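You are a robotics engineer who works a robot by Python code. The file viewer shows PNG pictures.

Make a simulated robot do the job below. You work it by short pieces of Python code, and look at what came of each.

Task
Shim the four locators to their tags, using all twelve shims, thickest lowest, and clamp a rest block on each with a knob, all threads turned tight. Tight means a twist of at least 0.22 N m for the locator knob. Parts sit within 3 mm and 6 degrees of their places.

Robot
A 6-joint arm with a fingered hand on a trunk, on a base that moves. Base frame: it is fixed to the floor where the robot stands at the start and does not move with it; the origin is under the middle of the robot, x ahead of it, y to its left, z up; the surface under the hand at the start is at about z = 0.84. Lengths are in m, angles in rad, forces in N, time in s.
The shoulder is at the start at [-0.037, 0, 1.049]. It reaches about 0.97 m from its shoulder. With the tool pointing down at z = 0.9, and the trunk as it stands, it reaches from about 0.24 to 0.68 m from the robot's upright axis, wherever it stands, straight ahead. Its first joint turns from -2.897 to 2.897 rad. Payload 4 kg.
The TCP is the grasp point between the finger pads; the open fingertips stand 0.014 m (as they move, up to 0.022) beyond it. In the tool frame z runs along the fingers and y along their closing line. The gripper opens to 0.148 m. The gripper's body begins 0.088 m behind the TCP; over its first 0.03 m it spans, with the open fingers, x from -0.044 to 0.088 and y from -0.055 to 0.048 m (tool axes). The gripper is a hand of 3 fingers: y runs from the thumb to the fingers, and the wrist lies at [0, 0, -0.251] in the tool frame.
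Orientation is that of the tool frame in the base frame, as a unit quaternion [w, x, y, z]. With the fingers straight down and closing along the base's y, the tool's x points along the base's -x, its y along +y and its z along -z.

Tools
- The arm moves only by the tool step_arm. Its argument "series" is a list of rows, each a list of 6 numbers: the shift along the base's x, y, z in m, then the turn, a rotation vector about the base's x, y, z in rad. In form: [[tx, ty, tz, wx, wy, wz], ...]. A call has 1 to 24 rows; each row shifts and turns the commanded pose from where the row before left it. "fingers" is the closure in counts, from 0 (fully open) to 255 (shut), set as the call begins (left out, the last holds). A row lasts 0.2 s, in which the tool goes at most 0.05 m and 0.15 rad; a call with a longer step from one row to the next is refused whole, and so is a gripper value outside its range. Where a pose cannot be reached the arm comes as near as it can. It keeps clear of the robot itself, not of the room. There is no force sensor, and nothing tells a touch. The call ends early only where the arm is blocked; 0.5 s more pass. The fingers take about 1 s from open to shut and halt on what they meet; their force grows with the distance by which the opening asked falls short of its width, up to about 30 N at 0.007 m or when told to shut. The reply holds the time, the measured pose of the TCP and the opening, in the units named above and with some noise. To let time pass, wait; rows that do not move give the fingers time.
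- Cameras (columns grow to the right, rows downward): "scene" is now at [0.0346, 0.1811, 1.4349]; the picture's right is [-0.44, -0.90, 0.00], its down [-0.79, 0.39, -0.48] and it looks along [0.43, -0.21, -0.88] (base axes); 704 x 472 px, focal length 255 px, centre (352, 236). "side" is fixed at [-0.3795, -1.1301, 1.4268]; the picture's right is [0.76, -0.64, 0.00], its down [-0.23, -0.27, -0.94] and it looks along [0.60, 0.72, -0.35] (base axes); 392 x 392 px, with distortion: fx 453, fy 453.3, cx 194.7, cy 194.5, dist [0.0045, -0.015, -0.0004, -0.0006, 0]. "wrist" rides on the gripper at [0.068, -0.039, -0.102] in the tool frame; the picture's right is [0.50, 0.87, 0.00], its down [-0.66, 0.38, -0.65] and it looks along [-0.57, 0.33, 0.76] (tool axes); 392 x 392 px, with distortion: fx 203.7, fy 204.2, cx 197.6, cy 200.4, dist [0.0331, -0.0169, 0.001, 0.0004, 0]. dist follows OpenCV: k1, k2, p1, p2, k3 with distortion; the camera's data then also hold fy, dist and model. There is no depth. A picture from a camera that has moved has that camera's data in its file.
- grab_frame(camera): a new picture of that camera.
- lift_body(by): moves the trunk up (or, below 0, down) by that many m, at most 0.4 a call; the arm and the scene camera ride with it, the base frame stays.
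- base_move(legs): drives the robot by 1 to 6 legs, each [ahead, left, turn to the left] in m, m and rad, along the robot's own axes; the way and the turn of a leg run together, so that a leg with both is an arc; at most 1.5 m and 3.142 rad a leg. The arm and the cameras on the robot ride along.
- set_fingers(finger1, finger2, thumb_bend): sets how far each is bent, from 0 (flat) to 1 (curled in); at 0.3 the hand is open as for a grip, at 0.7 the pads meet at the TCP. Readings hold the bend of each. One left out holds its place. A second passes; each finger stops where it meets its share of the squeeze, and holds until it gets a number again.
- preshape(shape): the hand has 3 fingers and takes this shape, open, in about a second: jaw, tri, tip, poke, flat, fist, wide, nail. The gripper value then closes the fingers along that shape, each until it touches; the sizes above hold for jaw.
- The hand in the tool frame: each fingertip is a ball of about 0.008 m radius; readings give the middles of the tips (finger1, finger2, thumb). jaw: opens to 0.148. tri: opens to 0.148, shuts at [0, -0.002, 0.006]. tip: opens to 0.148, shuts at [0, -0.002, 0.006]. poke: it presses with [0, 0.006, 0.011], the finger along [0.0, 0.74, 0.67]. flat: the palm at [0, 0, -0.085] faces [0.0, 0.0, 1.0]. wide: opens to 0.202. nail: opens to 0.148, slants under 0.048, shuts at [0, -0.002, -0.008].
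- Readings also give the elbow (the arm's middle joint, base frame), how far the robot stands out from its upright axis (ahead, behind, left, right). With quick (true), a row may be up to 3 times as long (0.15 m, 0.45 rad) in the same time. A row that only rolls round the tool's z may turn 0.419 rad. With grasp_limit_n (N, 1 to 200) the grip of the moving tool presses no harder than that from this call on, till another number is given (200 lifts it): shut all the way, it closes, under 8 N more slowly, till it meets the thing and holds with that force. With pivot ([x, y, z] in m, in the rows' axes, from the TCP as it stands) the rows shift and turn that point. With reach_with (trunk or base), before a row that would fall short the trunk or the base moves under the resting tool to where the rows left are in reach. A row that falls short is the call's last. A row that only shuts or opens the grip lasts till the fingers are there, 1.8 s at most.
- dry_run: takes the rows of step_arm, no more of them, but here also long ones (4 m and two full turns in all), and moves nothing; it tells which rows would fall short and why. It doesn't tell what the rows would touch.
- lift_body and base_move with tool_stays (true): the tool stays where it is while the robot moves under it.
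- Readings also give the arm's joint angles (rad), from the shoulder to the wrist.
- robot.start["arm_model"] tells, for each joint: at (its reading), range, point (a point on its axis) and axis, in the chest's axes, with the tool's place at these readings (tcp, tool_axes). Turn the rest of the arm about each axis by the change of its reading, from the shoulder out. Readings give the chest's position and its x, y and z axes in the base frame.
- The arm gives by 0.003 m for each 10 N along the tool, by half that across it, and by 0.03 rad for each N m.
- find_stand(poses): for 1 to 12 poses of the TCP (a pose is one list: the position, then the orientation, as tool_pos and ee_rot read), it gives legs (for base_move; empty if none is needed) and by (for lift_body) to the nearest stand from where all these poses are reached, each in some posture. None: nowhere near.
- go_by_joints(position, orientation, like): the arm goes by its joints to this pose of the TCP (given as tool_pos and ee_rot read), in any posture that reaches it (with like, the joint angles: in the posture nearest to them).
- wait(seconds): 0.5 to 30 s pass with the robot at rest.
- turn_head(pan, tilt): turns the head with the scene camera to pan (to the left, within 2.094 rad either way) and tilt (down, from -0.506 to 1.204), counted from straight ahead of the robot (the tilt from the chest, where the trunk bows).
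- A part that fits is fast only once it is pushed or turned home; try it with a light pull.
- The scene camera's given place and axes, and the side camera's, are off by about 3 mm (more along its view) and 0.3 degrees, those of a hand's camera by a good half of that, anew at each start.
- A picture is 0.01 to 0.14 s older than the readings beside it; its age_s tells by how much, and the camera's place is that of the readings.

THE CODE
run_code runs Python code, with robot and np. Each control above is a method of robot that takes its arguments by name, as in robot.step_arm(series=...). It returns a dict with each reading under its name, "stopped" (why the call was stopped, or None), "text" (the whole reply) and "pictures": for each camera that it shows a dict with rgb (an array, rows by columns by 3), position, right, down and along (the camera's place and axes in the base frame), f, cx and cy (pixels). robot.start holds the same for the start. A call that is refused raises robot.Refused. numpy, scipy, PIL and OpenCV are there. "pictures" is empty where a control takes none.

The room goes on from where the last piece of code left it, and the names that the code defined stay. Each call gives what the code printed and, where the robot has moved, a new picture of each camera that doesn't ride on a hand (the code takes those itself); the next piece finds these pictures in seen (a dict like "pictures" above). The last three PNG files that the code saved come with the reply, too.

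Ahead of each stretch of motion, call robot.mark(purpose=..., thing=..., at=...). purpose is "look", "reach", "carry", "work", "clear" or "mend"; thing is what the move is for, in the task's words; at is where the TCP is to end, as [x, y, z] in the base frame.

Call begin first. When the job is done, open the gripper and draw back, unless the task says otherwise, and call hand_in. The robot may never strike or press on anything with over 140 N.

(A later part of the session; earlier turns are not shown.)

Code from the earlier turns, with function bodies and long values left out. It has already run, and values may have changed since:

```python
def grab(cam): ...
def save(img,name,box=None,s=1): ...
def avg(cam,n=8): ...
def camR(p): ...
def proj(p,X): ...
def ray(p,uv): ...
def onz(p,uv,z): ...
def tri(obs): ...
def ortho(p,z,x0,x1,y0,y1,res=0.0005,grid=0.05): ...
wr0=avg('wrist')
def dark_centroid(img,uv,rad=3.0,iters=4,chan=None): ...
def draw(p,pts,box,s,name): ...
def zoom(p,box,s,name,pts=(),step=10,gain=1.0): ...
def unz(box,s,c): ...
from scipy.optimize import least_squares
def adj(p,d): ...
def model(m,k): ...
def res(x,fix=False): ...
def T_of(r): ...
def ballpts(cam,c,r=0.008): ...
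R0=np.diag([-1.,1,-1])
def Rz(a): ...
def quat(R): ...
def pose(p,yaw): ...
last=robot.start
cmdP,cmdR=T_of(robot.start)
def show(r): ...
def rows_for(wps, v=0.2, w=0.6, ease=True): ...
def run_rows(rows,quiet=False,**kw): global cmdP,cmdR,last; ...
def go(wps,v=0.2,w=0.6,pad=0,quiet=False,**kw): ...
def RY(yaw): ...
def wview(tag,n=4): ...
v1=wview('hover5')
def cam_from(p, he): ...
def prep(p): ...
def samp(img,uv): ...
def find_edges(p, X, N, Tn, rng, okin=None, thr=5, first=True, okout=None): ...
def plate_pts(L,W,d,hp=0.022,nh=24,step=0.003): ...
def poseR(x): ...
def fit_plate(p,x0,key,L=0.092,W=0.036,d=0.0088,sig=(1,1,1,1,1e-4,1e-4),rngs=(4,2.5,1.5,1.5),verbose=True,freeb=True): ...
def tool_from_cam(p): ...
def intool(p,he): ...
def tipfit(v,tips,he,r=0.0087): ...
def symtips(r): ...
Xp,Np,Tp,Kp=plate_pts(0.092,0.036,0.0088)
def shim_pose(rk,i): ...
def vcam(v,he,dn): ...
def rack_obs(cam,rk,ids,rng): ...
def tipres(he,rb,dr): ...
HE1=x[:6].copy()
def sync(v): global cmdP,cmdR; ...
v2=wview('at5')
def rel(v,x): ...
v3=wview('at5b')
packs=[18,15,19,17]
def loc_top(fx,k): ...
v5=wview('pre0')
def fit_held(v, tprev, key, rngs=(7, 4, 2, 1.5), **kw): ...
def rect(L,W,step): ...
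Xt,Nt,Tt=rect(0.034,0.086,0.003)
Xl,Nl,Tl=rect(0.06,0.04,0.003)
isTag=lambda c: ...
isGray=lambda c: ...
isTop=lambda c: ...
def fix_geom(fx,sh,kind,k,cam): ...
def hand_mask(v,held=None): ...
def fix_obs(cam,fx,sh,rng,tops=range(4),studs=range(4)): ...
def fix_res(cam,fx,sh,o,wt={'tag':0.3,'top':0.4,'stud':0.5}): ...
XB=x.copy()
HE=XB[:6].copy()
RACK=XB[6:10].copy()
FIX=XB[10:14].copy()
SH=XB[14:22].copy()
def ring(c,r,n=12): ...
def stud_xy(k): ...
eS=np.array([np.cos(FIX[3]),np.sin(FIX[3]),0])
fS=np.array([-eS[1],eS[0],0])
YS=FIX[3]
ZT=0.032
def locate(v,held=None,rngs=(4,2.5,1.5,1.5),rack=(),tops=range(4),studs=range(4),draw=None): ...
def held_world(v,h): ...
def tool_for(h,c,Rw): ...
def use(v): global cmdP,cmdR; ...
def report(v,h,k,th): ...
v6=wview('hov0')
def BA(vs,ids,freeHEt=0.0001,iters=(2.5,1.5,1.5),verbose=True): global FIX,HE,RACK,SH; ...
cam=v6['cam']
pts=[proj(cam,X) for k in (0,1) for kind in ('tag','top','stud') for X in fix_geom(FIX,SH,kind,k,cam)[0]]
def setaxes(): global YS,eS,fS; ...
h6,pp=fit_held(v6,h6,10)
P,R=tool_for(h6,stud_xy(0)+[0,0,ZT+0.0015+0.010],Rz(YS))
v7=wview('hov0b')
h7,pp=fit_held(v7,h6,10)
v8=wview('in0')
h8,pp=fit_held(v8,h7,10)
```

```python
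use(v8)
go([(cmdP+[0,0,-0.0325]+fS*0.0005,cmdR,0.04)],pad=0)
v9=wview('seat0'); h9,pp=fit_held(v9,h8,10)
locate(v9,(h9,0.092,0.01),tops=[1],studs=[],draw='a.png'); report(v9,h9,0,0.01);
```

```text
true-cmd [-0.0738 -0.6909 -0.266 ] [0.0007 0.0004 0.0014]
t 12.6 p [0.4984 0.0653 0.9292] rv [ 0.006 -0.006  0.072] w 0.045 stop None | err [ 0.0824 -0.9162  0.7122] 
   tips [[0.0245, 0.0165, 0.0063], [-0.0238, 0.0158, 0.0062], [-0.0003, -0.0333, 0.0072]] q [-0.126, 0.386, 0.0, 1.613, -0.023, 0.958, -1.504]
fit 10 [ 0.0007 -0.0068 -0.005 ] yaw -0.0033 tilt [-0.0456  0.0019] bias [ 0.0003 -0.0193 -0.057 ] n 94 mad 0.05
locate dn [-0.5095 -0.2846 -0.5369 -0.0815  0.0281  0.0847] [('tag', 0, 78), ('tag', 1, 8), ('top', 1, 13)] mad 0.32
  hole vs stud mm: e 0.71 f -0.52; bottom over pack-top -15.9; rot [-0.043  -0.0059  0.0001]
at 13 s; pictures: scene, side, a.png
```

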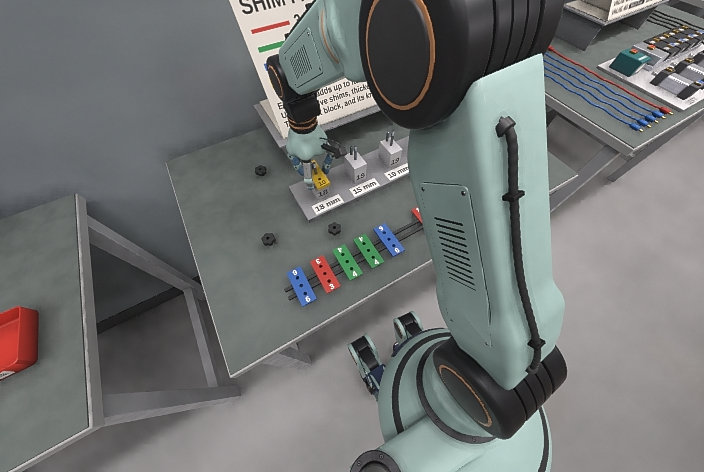

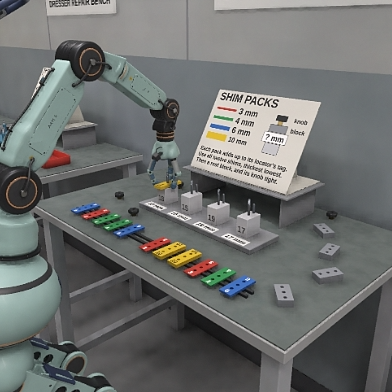

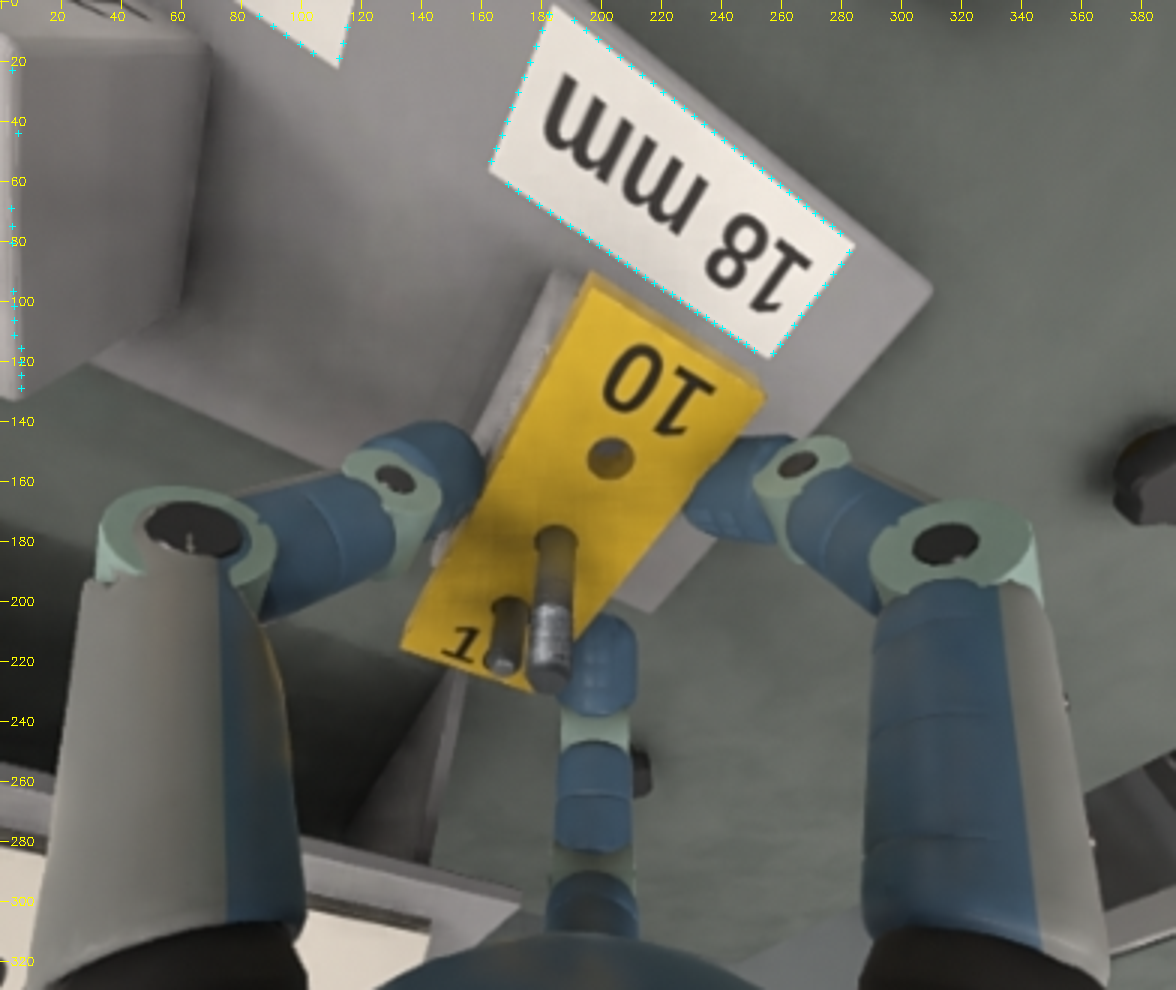

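```python
use(v9)
robot.mark(purpose='clear',thing='10 mm shim',at=[float(cmdP[0]-0.03),float(cmdP[1]),0.985])
run_rows([[0,0,-0.001,0,0,0]],fingers=141,grasp_limit_n=200)
v10=wview('rel0'); locate(v10,None,tops=[1],studs=[]); 
x,pp=fit_plate(v10['cam'],np.r_[loc_top(FIX,0)+[0,0,0.01],YS,0,0],10,sig=(1,1,1,1,1,1)); print('rel. to seat',(x[:3]-loc_top(FIX,0))*1000)
use(v10)
present=[0,1,2,3,4,6,7,8,9,10,11]
c=shim_pose(RACK,3)[0]; g=c+fS*0.0088
robot.mark(purpose='reach',thing='4 mm shim',at=[float(g[0]),float(g[1]),0.853])
p0=cmdP.copy()
go([(p0+[0,0,0.03],RY(YS),0.12),(p0+[-0.035,0,0.052],RY(YS),0.2),(np.r_[g[:2]+[0.03,0.004],0.925],RY(YS),0.23),(np.r_[g[:2],0.89],RY(YS),0.18),(np.r_[g[:2],0.877],RY(YS),0.07)],pad=1)
v11=wview('hov3'); locate(v11,None,rack=[1,2,3,4],tops=[],studs=[])
x,pp=fit_plate(v11['cam'],np.r_[c,YS,0,0],4); print('in tool',rel(v11,x))
zoom(v10,(60,60,330,300),4,'a.png');zoom(v11,(0,0,392,330),3,'b.png',pp,step=20);
```

```text
true-cmd [ 0.8991 -0.7897  0.896 ] [-0.001   0.0019 -0.001 ]
t 13.2 p [0.4995 0.0649 0.9274] rv [ 0.004 -0.008  0.072] w 0.0489 stop None | err [ 0.2833 -0.5265 -0.9839] 
   tips [[0.0265, 0.0178, 0.0055], [-0.0262, 0.0177, 0.0061], [0.0, -0.0357, 0.0063]] q [-0.126, 0.386, 0.0, 1.614, -0.023, 0.956, -1.504]
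locate dn [ 0.5065  1.0833  0.8519  0.0159 -0.052  -0.0017] [('tag', 0, 78), ('tag', 1, 8)] mad 0.25
fit 10 [0.5007 0.0581 0.9233] yaw 0.0653 tilt [-0.0059  0.0032] bias [ 0.0081  0.001  -0.063 ] n 84 mad 0.06
rel. to seat [ 0.8813 -0.5662 11.0507]
  true-cmd [ 0.1675 -0.2129 -0.1552] [0.0008 0.0012 0.0007]
t 15.6 p [0.2704 0.0273 0.8751] rv [0.    0.004 0.072] w 0.0666 stop None | err [-0.952   0.0371 -1.9   ] 
   tips [[0.0352, 0.0209, 0.0063], [-0.0353, 0.0215, 0.0059], [0.0002, -0.04, 0.0064]] q [-0.096, 0.007, 0.0, 2.443, -0.033, 0.515, -1.52]
locate dn [ 0.6548  1.0526  0.9857 -0.0787 -0.0967  0.6727] [('tag', 0, 57)] mad 0.28
fit 4 [0.272  0.0185 0.8481] yaw 0.0659 tilt [-0.  0.] bias [ 0.0253 -0.002   0.0177] n 141 mad 0.07
in tool (array([-0.001 , -0.0102,  0.0282]), array([ 0.0001, -0.0061,  0.0059]))
at 16 s; pictures: scene, side, a.png, b.png
```

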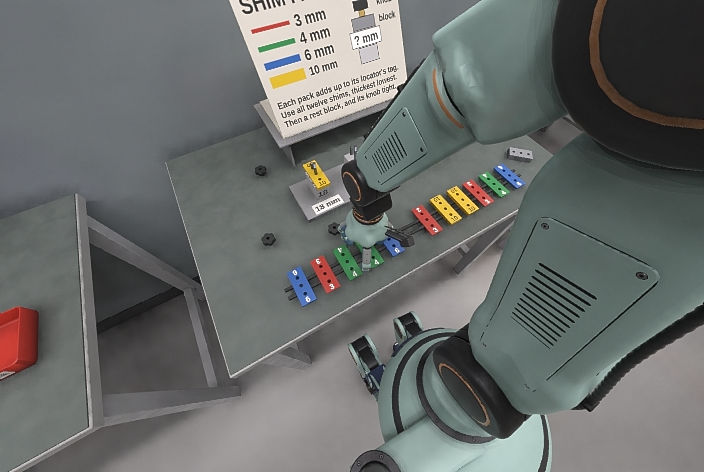

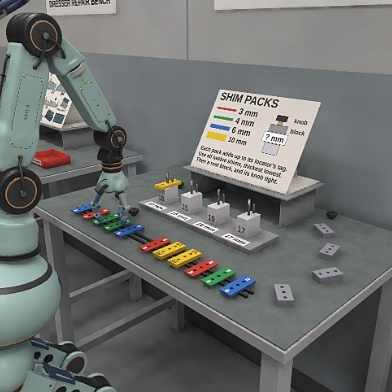

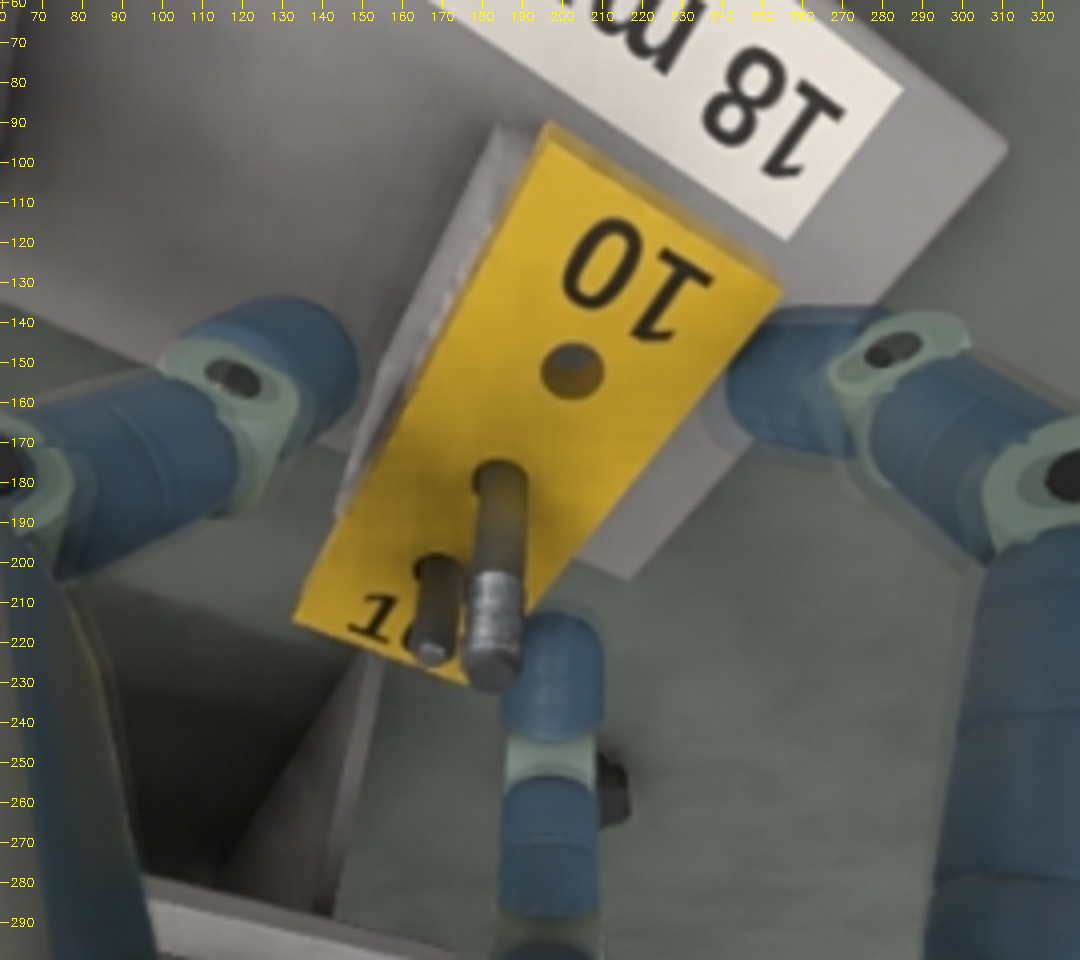

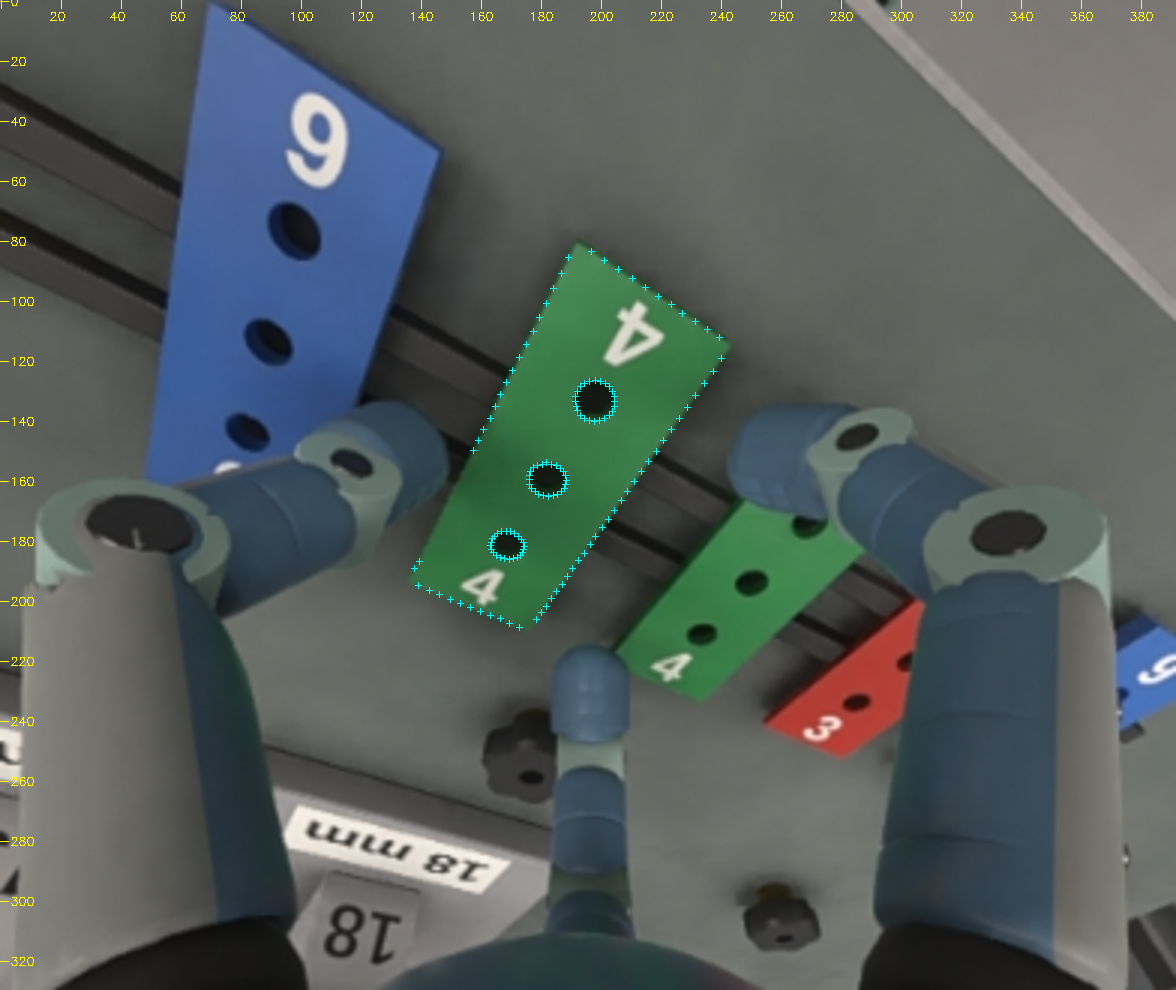

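```python
use(v11)
g=x[:3]+fS*0.0085; g[2]=x[2]+0.006-0.0025
go([(g+[0,0,0.012],RY(YS),0.06),(g,RY(YS),0.03)],pad=1)
v12=wview('at3'); locate(v12,None,rack=[1,2,3,4],tops=[],studs=[])
x,pp=fit_plate(v12['cam'],x,4); print('in tool',rel(v12,x)); print((v12['P']-cmdP)*1000)
zoom(v12,(60,60,330,300),4,'a.png',gain=1.5);
```

```text
true-cmd [-0.894   1.3359 -0.6232] [-0.0003  0.0061  0.004 ]
t 16.7 p [0.2719 0.0269 0.8551] rv [ 0.    -0.004  0.058] w 0.0668 stop None | err [ 0.5081 -0.0758  3.4677] 
   tips [[0.0349, 0.0209, 0.0048], [-0.0353, 0.0215, 0.0059], [0.0002, -0.04, 0.0064]] q [-0.091, 0.068, 0.0, 2.457, -0.044, 0.435, -1.501]
locate dn [ 0.3664 -0.1076  0.7721 -0.3403 -0.4179  0.1047] [('tag', 0, 35)] mad 0.31
fit 4 [0.272  0.0185 0.8482] yaw 0.0655 tilt [-0.  0.] bias [ 0.0287 -0.0085  0.0051] n 143 mad 0.07
in tool (array([-0.0006, -0.0084,  0.0071]), array([-0.0035,  0.0008, -0.0056]))
[-0.5754 -0.1315  3.5624]
at 17 s; pictures: scene, side, a.png
```

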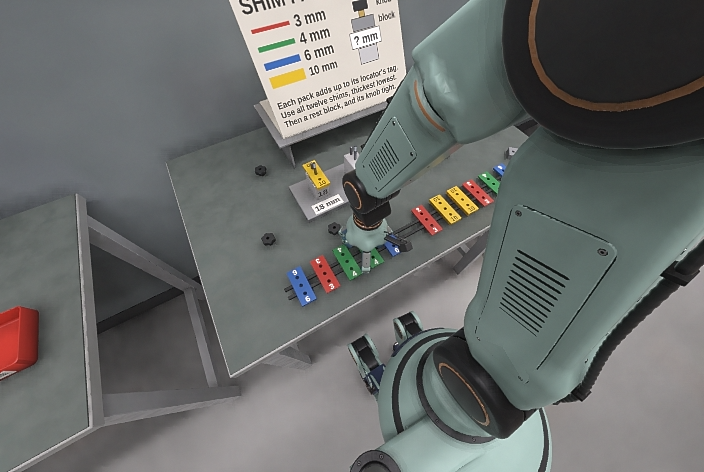

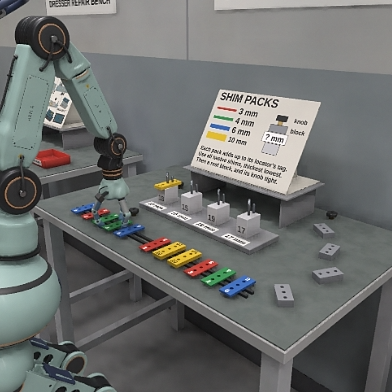

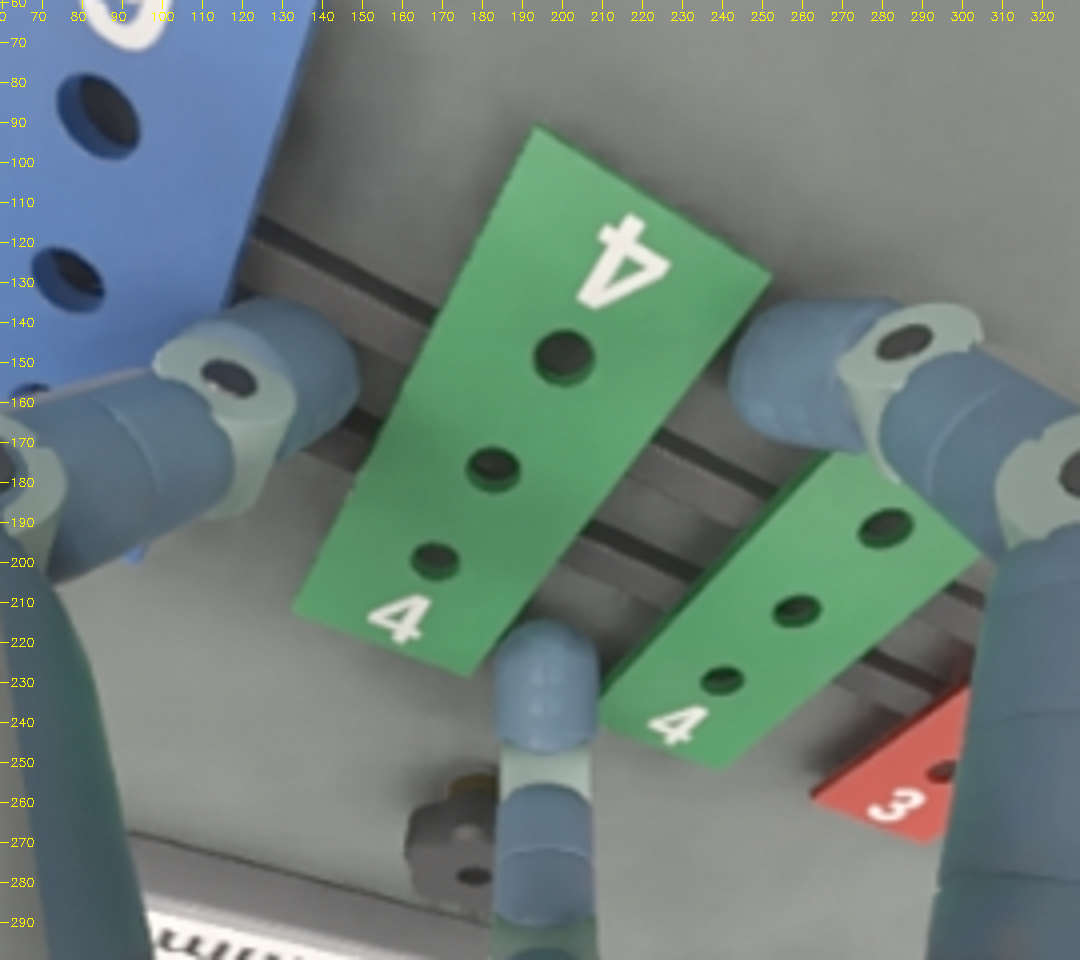

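```python
use(v12)
run_rows([[0.0005,0,-0.0025,0,0,0],[0.]*6])
v13=wview('at3b'); locate(v13,None,rack=[1,2,3,4],tops=[],studs=[])
x,pp=fit_plate(v13['cam'],x,4); print('in tool',rel(v13,x)); print((v13['P']-cmdP)*1000)
zoom(v13,(60,60,330,300),4,'a.png',gain=1.5);
```

```text
true-cmd [-0.5754 -0.1315  3.5624] [-0.0034 -0.001  -0.0079]
t 17.2 p [0.2723 0.0267 0.8549] rv [ 0.004 -0.004  0.058] w 0.0669 stop None | err [ 0.9835 -0.1443  2.2053] 
   tips [[0.0349, 0.0209, 0.0048], [-0.0345, 0.021, 0.0051], [0.0002, -0.04, 0.0064]] q [-0.086, 0.07, 0.0, 2.456, -0.031, 0.435, -1.518]
locate dn [ 0.1869  0.3788 -0.3468 -0.8617 -0.095   0.4023] [('tag', 0, 35)] mad 0.30
fit 4 [0.2719 0.0185 0.8483] yaw 0.0659 tilt [-0.  0.] bias [ 0.0349 -0.0325  0.0094] n 143 mad 0.07
in tool (array([-0.0002, -0.0082,  0.0067]), array([ 0.0012,  0.0006, -0.0064]))
[-0.1098 -0.1662  2.2498]
at 17 s; pictures: scene, side, a.png
```

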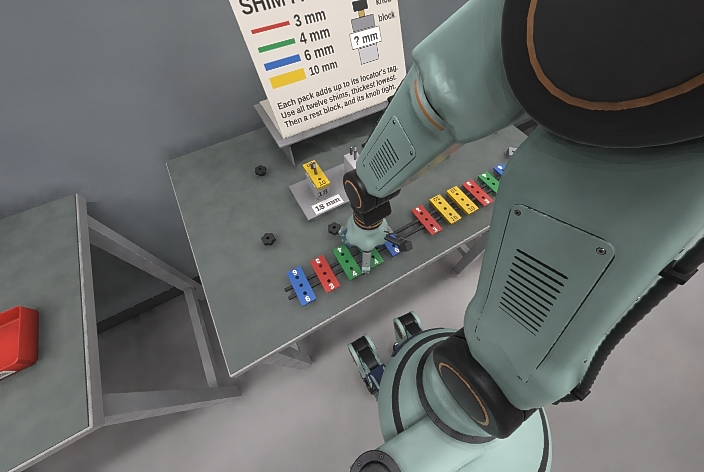

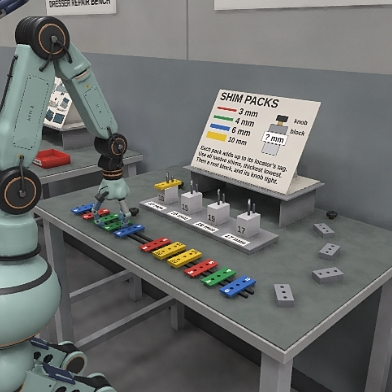

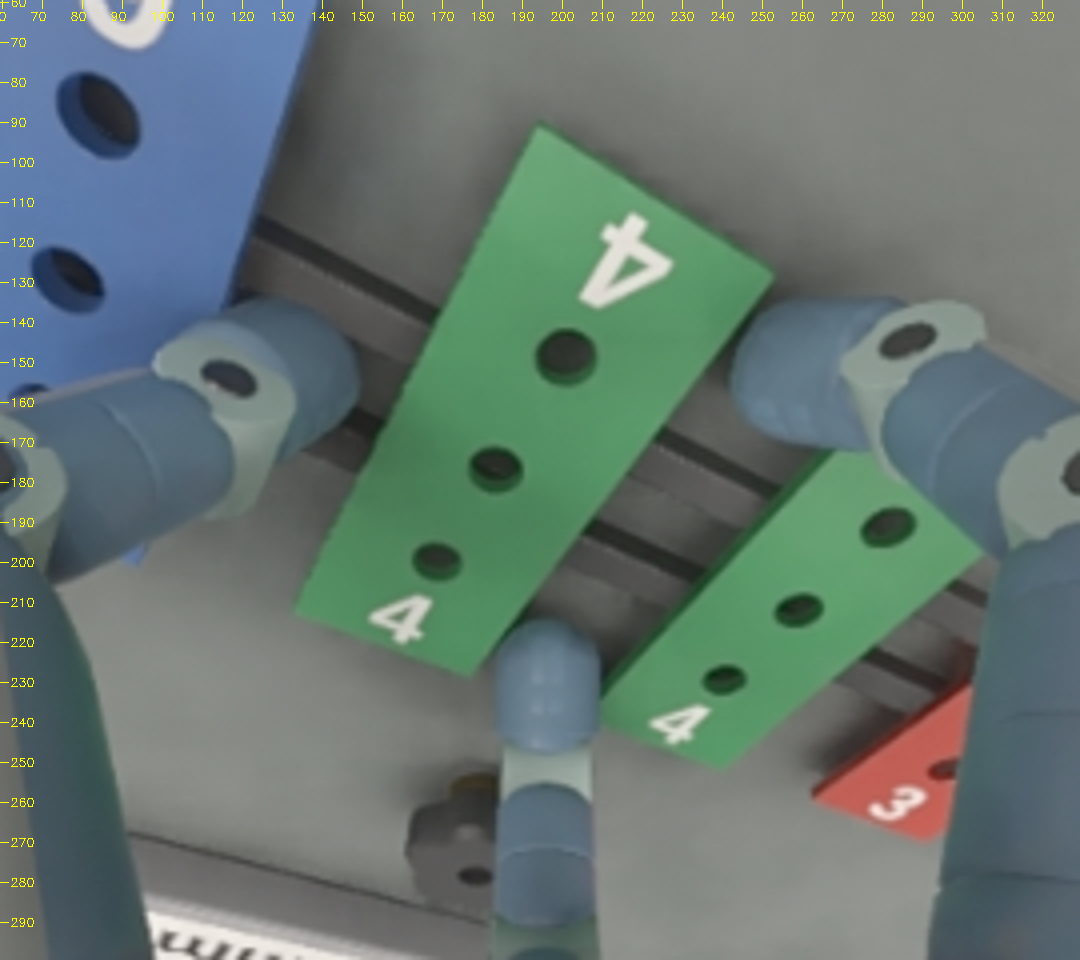

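```python
use(v13)
run_rows([[0,0,0.0045,0,0,0]])
v14=wview('at3c',2); locate(v14,None,rack=[1,2,3,4],tops=[],studs=[]); print(v14['P'])
x,pp=fit_plate(v14['cam'],x,4); print('in tool',rel(v14,x))
```

```text
true-cmd [-0.1098 -0.1662  2.2498] [ 0.0046  0.0005 -0.0004]
t 17.8 p [0.2721 0.0266 0.8556] rv [ 0.002 -0.004  0.06 ] w 0.0645 stop None | err [ 0.8933 -0.078  -3.8445] 
   tips [[0.0353, 0.0212, 0.0059], [-0.0348, 0.0214, 0.0056], [0.0002, -0.04, 0.0064]] q [-0.089, 0.066, 0.0, 2.457, -0.038, 0.436, -1.506]
locate dn [ 0.4383  1.3416  0.3069 -0.1295  0.1006  0.9198] [('tag', 0, 37)] mad 0.28
[0.2711 0.0266 0.8555]
fit 4 [0.2718 0.0184 0.8485] yaw 0.0660 tilt [-0. -0.] bias [ 0.0044 -0.138   0.0085] n 142 mad 0.06
in tool (array([-0.0002, -0.0082,  0.0071]), array([-0.0019,  0.0017, -0.0089]))
at 18 s; pictures: scene, side
```

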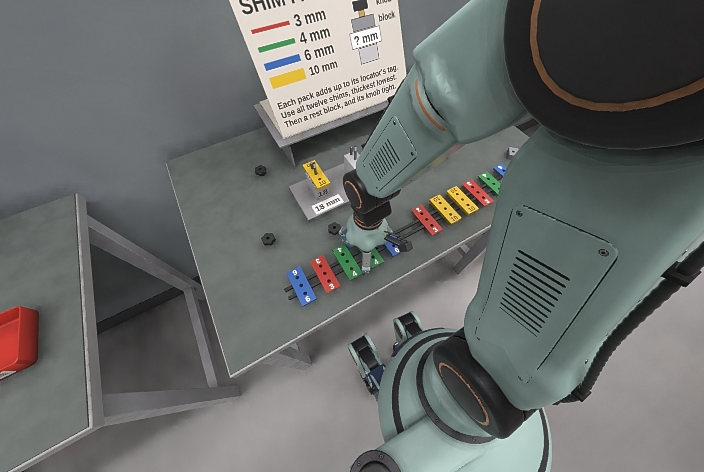

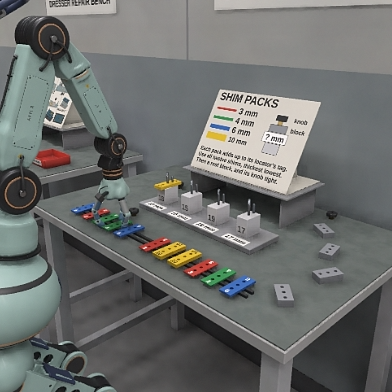

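```python
use(v14)
run_rows([[0.]*6],fingers=176,grasp_limit_n=7); print(last['bend'])
v15=wview('grip3',2); h,pp=fit_held(v15,np.r_[R0@rel(v14,x)[0],0,0,0],4)
zoom(v15,(60,60,330,300),4,'a.png',pp,gain=1.5);
```

```text
true-cmd [-0.1217 -0.1005 -3.8961] [-0.003  -0.0012 -0.0024]
t 18.9 p [0.2708 0.0245 0.8552] rv [ 0.    -0.004  0.06 ] w 0.05 stop None | err [-0.2849 -2.0775 -0.3484] 
   tips [[0.0291, 0.0163, 0.0057], [-0.0279, 0.0163, 0.006], [0.0001, -0.0339, 0.0063]] q [-0.089, 0.066, 0.0, 2.459, -0.044, 0.435, -1.503]
[0.56, 0.57, 0.57]
fit 4 [ 0.0003 -0.0075 -0.0073] yaw 0.0009 tilt [-0.0038  0.0029] bias [ 0.0297 -0.071  -0.0033] n 150 mad 0.08
at 19 s; pictures: scene, side, a.png
```

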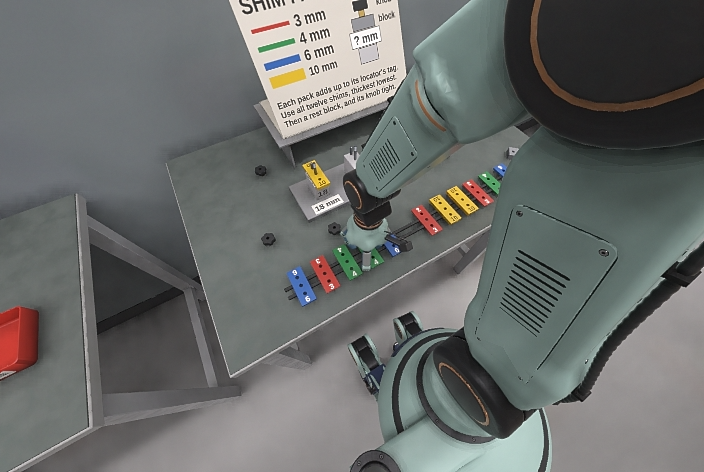

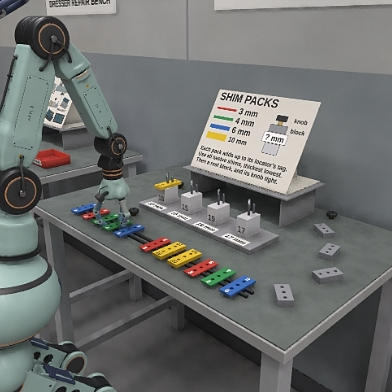

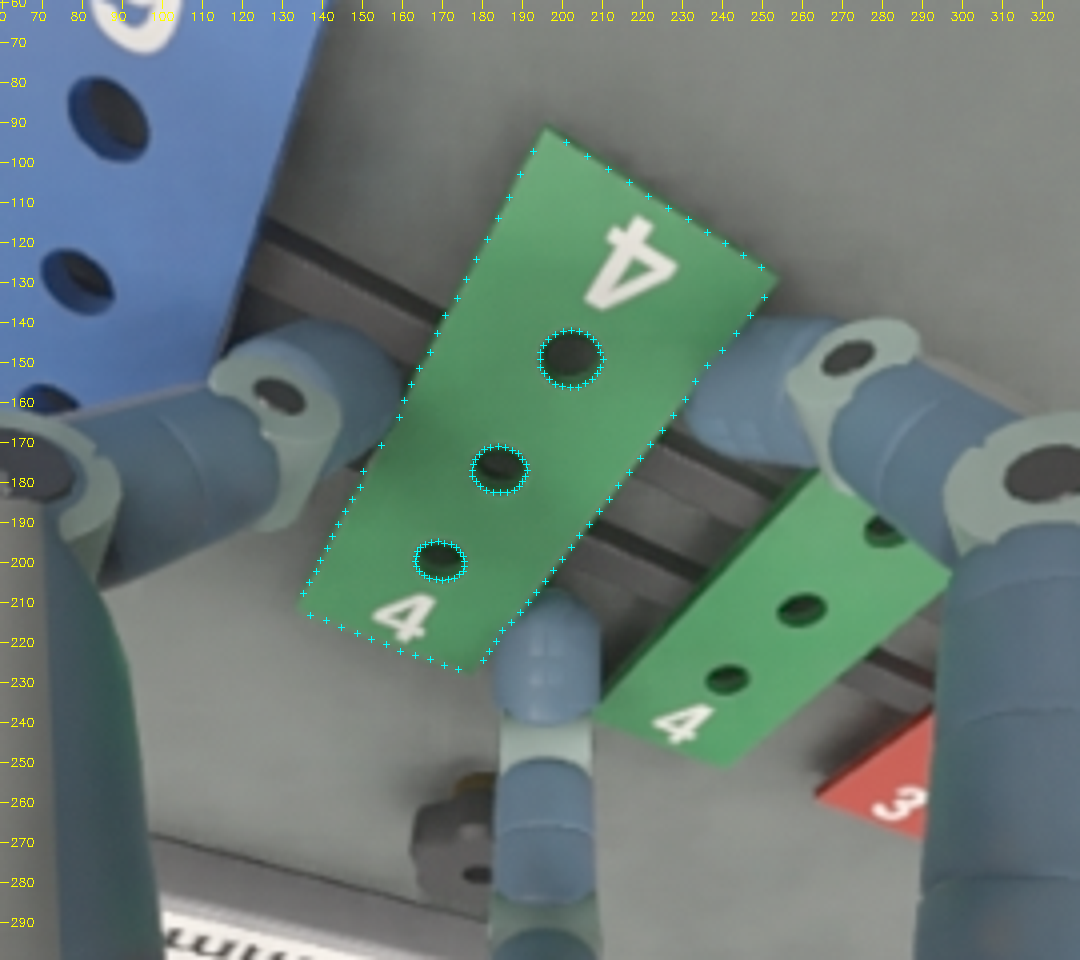

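```python
H=stud_xy(0)+fS*0.0075
robot.mark(purpose='carry',thing='4 mm shim',at=[float(H[0]),float(H[1]),0.935])
p0=cmdP.copy()
go([(p0+[0,0,0.006],cmdR,0.03),(p0+[0,0,0.03],RY(YS),0.08)])
v16=wview('lift3',2); h,pp=fit_held(v16,h,4)
zoom(v16,(60,60,330,300),4,'a.png',pp,gain=1.5);
```

```text
t 20.0 p [0.2708 0.0263 0.8819] rv [ 0.008 -0.002  0.076] w 0.0464 stop None | err [-0.2849 -0.2775 -3.6484] 
   tips [[0.0241, 0.0152, 0.0046], [-0.0238, 0.0146, 0.0055], [-0.0005, -0.033, 0.0062]] q [-0.087, -0.01, 0.0, 2.438, -0.023, 0.531, -1.543]
fit 4 [ 0.0003 -0.0076 -0.0069] yaw -0.0031 tilt [0.0062 0.0041] bias [ 0.0078 -0.1013 -0.035 ] n 145 mad 0.09
at 20 s; pictures: scene, side, a.png
```

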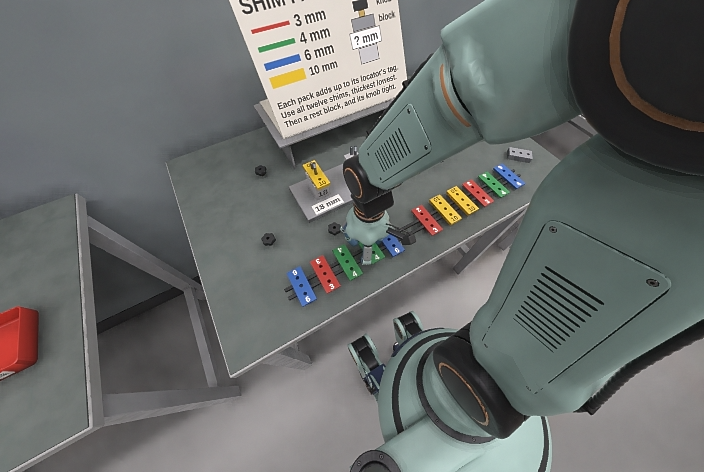

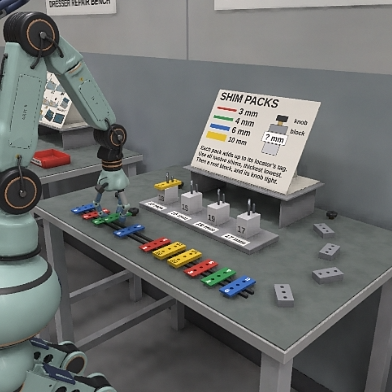

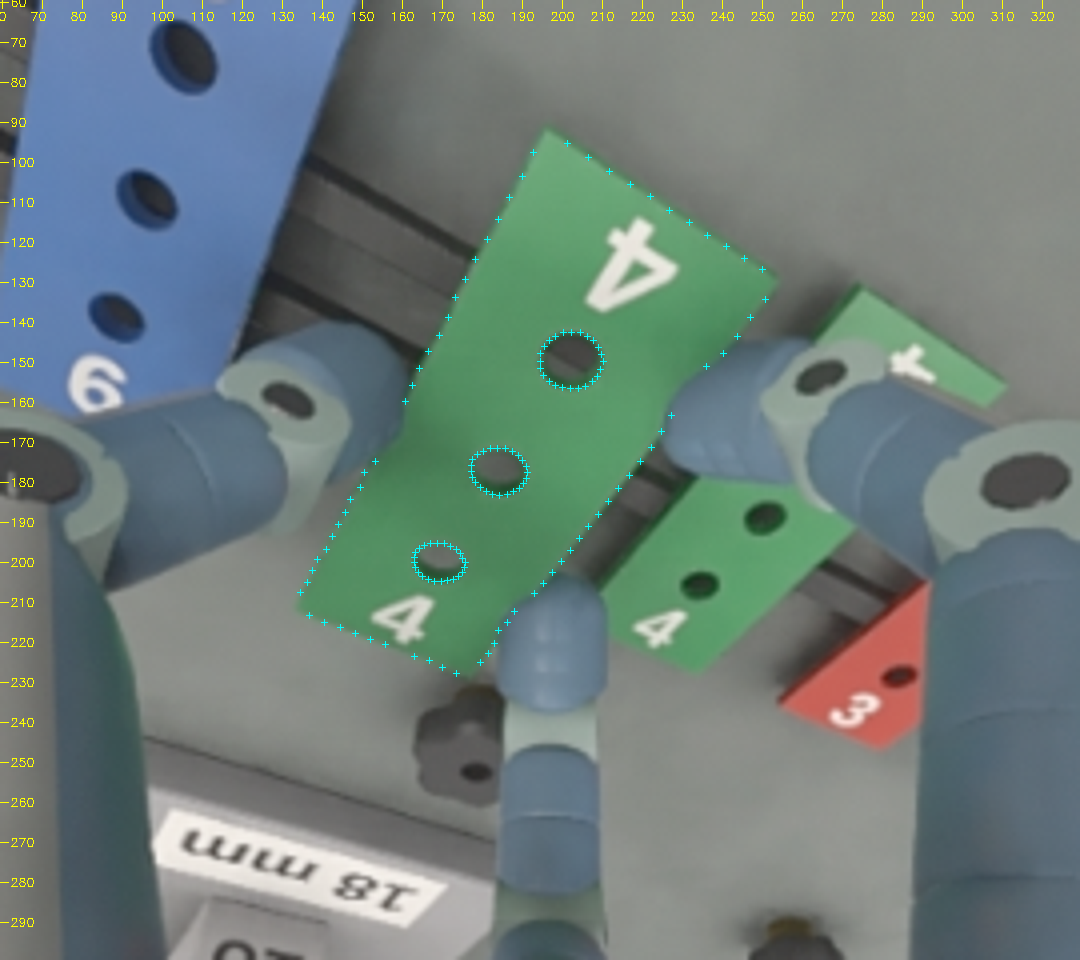

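```python
# stud geometry: shank + threaded top; per view the visible z range
SH=np.r_[SH[:7],0.0038,0.0315,0.003]  # .., shank r, thread r, tip z, tip r
def fix_geom(fx,sh,kind,k,cam):
    R=Rz(fx[3]); c=fx[:3]+R@np.array([0,(1.5-k)*0.12,0])
    if kind=='tag': return c+(Xt*[sh[1],sh[2],0]+[sh[0],0,sh[3]])@R.T,Nt@R.T,Tt@R.T
    if kind=='top': return c+(Xl*[sh[4],sh[5],0]+[0,0,-packs[k]*0.001])@R.T,Nl@R.T,Tl@R.T
    if kind=='stud':
        d=c-cam['position']; a=np.array([-d[1],d[0],0]); a/=np.linalg.norm(a)
        zs=np.arange(cam.get('zmin',{}).get(k,-packs[k]*0.001)+0.003,0.028,0.0015); zs=zs[(zs<0.014)|(zs>0.019)]; Z=np.outer(zs,[0,0,1.])
        r=np.where(zs>0.017,sh[7],sh[6])[:,None]
        X=np.r_[c+Z+a*r,c+Z-a*r]; N=np.r_[[a]*len(zs),[-a]*len(zs)]
        return X,N,np.tile([0,0,1.],(len(X),1))
for v,nm in ((v9,'a.png'),(v10,'b.png'),(v8,'c.png')):
    cam=v['cam']; cam['zmin']={0:-0.006}
    pts=[proj(cam,X) for X in fix_geom(FIX,SH,'stud',0,cam)[0]]+[proj(cam,X) for X in ring(stud_xy(0)+[0,0,0.032],0.003)]
    zoom(v,(150,165,210,240),14,nm,pts,gain=1.5)
```

```text
at 20 s; pictures: a.png, b.png, c.png
```

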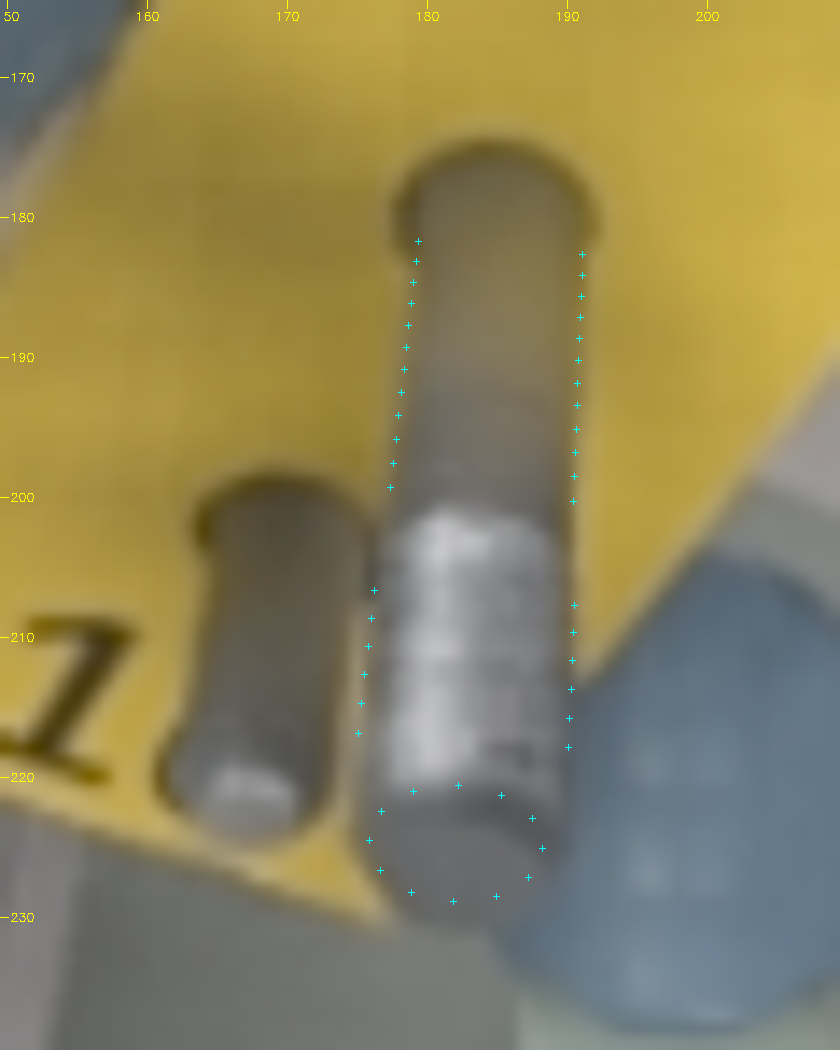

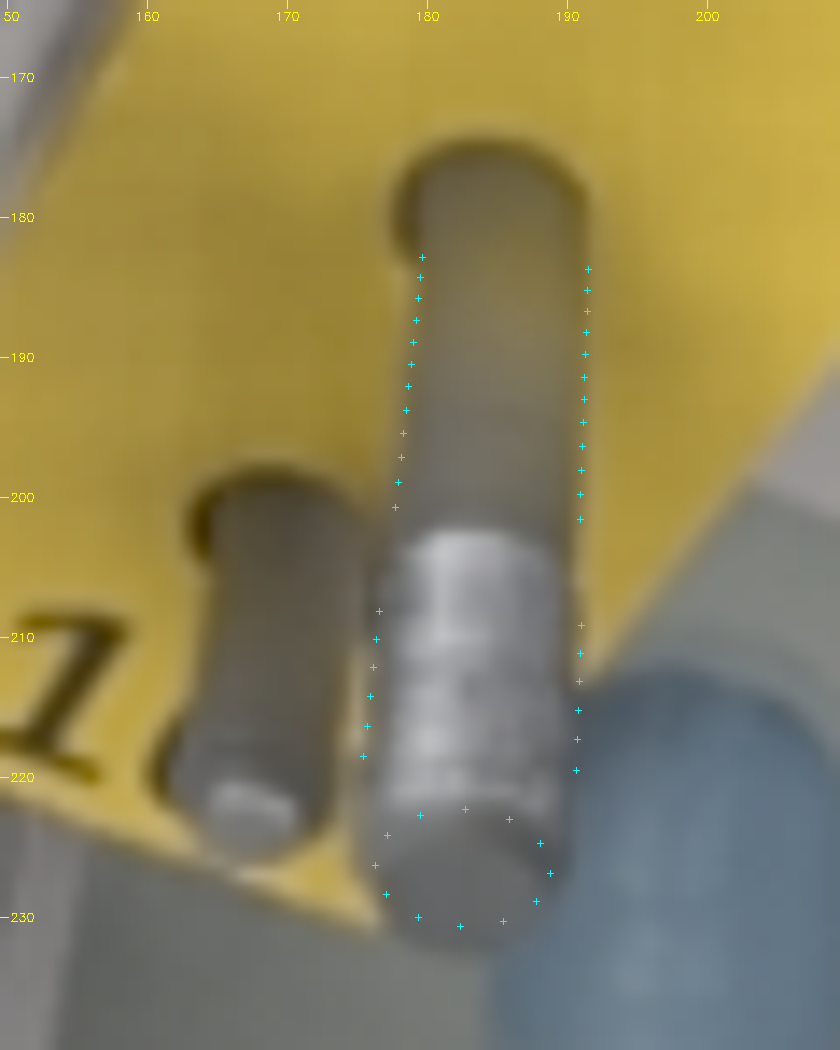

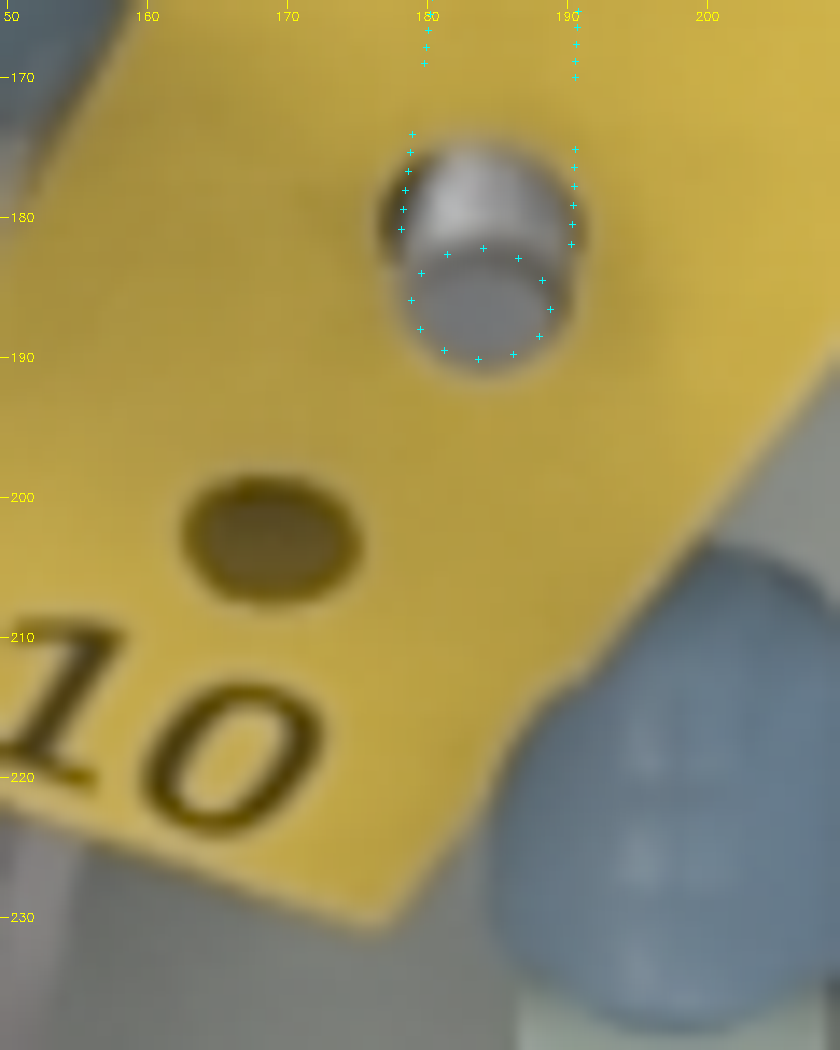

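```python
ZT=0.0335
stack=[0.010,0,0,0]      # laid so far on each locator
def free_tops(): return [k for k in range(4) if stack[k]==0]
def look_held(h,key,k,tag,L=0.092,draw=None,n=3):
    th=0.016 if key=='B' else key*0.001
    v=wview(tag,n); h,pp=fit_held(v,h,key,L=L)
    locate(v,(h,L,th),tops=[],studs=[j for j in free_tops() if j!=k],draw=draw)
    d,e=report(v,h,k,th); v['h']=h
    return v,h,d,e
def carry_to(h,key,k,first=()):
    th=0.016 if key=='B' else key*0.001
    P,R=tool_for(h,stud_xy(k)+[0,0,ZT+0.005+th],Rz(YS))
    p0=cmdP.copy(); wps=list(first)
    if wps: p0=wps[-1][0]
    a=P-eS*0.10+[0,0,0.004]
    mid=p0+(a-p0)*0.45; mid[2]=p0[2]+(a[2]-p0[2])*0.7
    wps+=[(mid,R,0.2),(a,R,0.2),(P-eS*0.018+[0,0,0.003],R,0.18),(P,R,0.06)]
    go(wps,pad=1)
def align(h,key,k,L=0.092,tol=0.00055,maxit=3):
    th=0.016 if key=='B' else key*0.001
    v,h,d,e=look_held(h,key,k,'hov%d'%k,L)
    for it in range(maxit):
        lat=np.hypot(d@eS,d@fS)
        if lat<tol and abs(e[2])<0.015 and d[2]<ZT+0.0065: break
        use(v); P,R=tool_for(h,stud_xy(k)+[0,0,ZT+0.002+th],Rz(YS))
        go([(P,R,0.03)],pad=1,quiet=True)
        v,h,d,e=look_held(h,key,k,'hov%d'%k,L)
    return v,h,d,e
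P,R=tool_from_cam(v16); v16['P'],v16['R']=P,R; use(v16)
carry_to(h,4,0)
v,h,d,e=align(h,4,0)
zoom(v,(0,0,392,330),3,'a.png',np.concatenate([o[3] for o in v['F']]),step=20);
```

```text
true-cmd [ 0.3742 -0.6208 -2.1646] [0.0043 0.0016 0.0108]
t 22.5 p [0.4986 0.0658 0.98  ] rv [-0.008 -0.01   0.066] w 0.0454 stop None | err [-0.3057 -0.5214  0.3894] 
   tips [[0.0252, 0.0176, 0.0064], [-0.0255, 0.0174, 0.0061], [0.0002, -0.0315, 0.0067]] q [-0.136, 0.326, 0.0, 1.552, -0.035, 1.075, -1.489]
fit 4 [-0.0001 -0.0064 -0.0072] yaw 0.0008 tilt [-0.0081  0.0109] bias [ 0.0012  0.3953 -0.0573] n 148 mad 0.15
locate dn [-0.0811  1.1325  1.2563  0.0236  0.0345  0.1137] [('tag', 0, 60), ('tag', 1, 11), ('stud', 1, 23)] mad 0.23
  hole vs stud mm: e -0.38 f 1.12; bottom over pack-top 38.5; rot [-0.0152  0.0012  0.0011]
  true-cmd [0.0284 0.0082 0.2715] [-0.0004 -0.0046 -0.0027]
fit 4 [-0.0001 -0.0064 -0.0071] yaw -0.0001 tilt [-0.0128  0.0108] bias [-0.0001  0.3748 -0.0542] n 148 mad 0.15
locate dn [-0.7629 -1.0692  0.079  -0.0059  0.0079  1.4833] [('tag', 0, 60), ('tag', 1, 10), ('stud', 1, 21)] mad 0.23
  hole vs stud mm: e 0.29 f -0.40; bottom over pack-top 35.5; rot [-0.0113 -0.0025 -0.0002]
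at 23 s; pictures: scene, side, a.png
```

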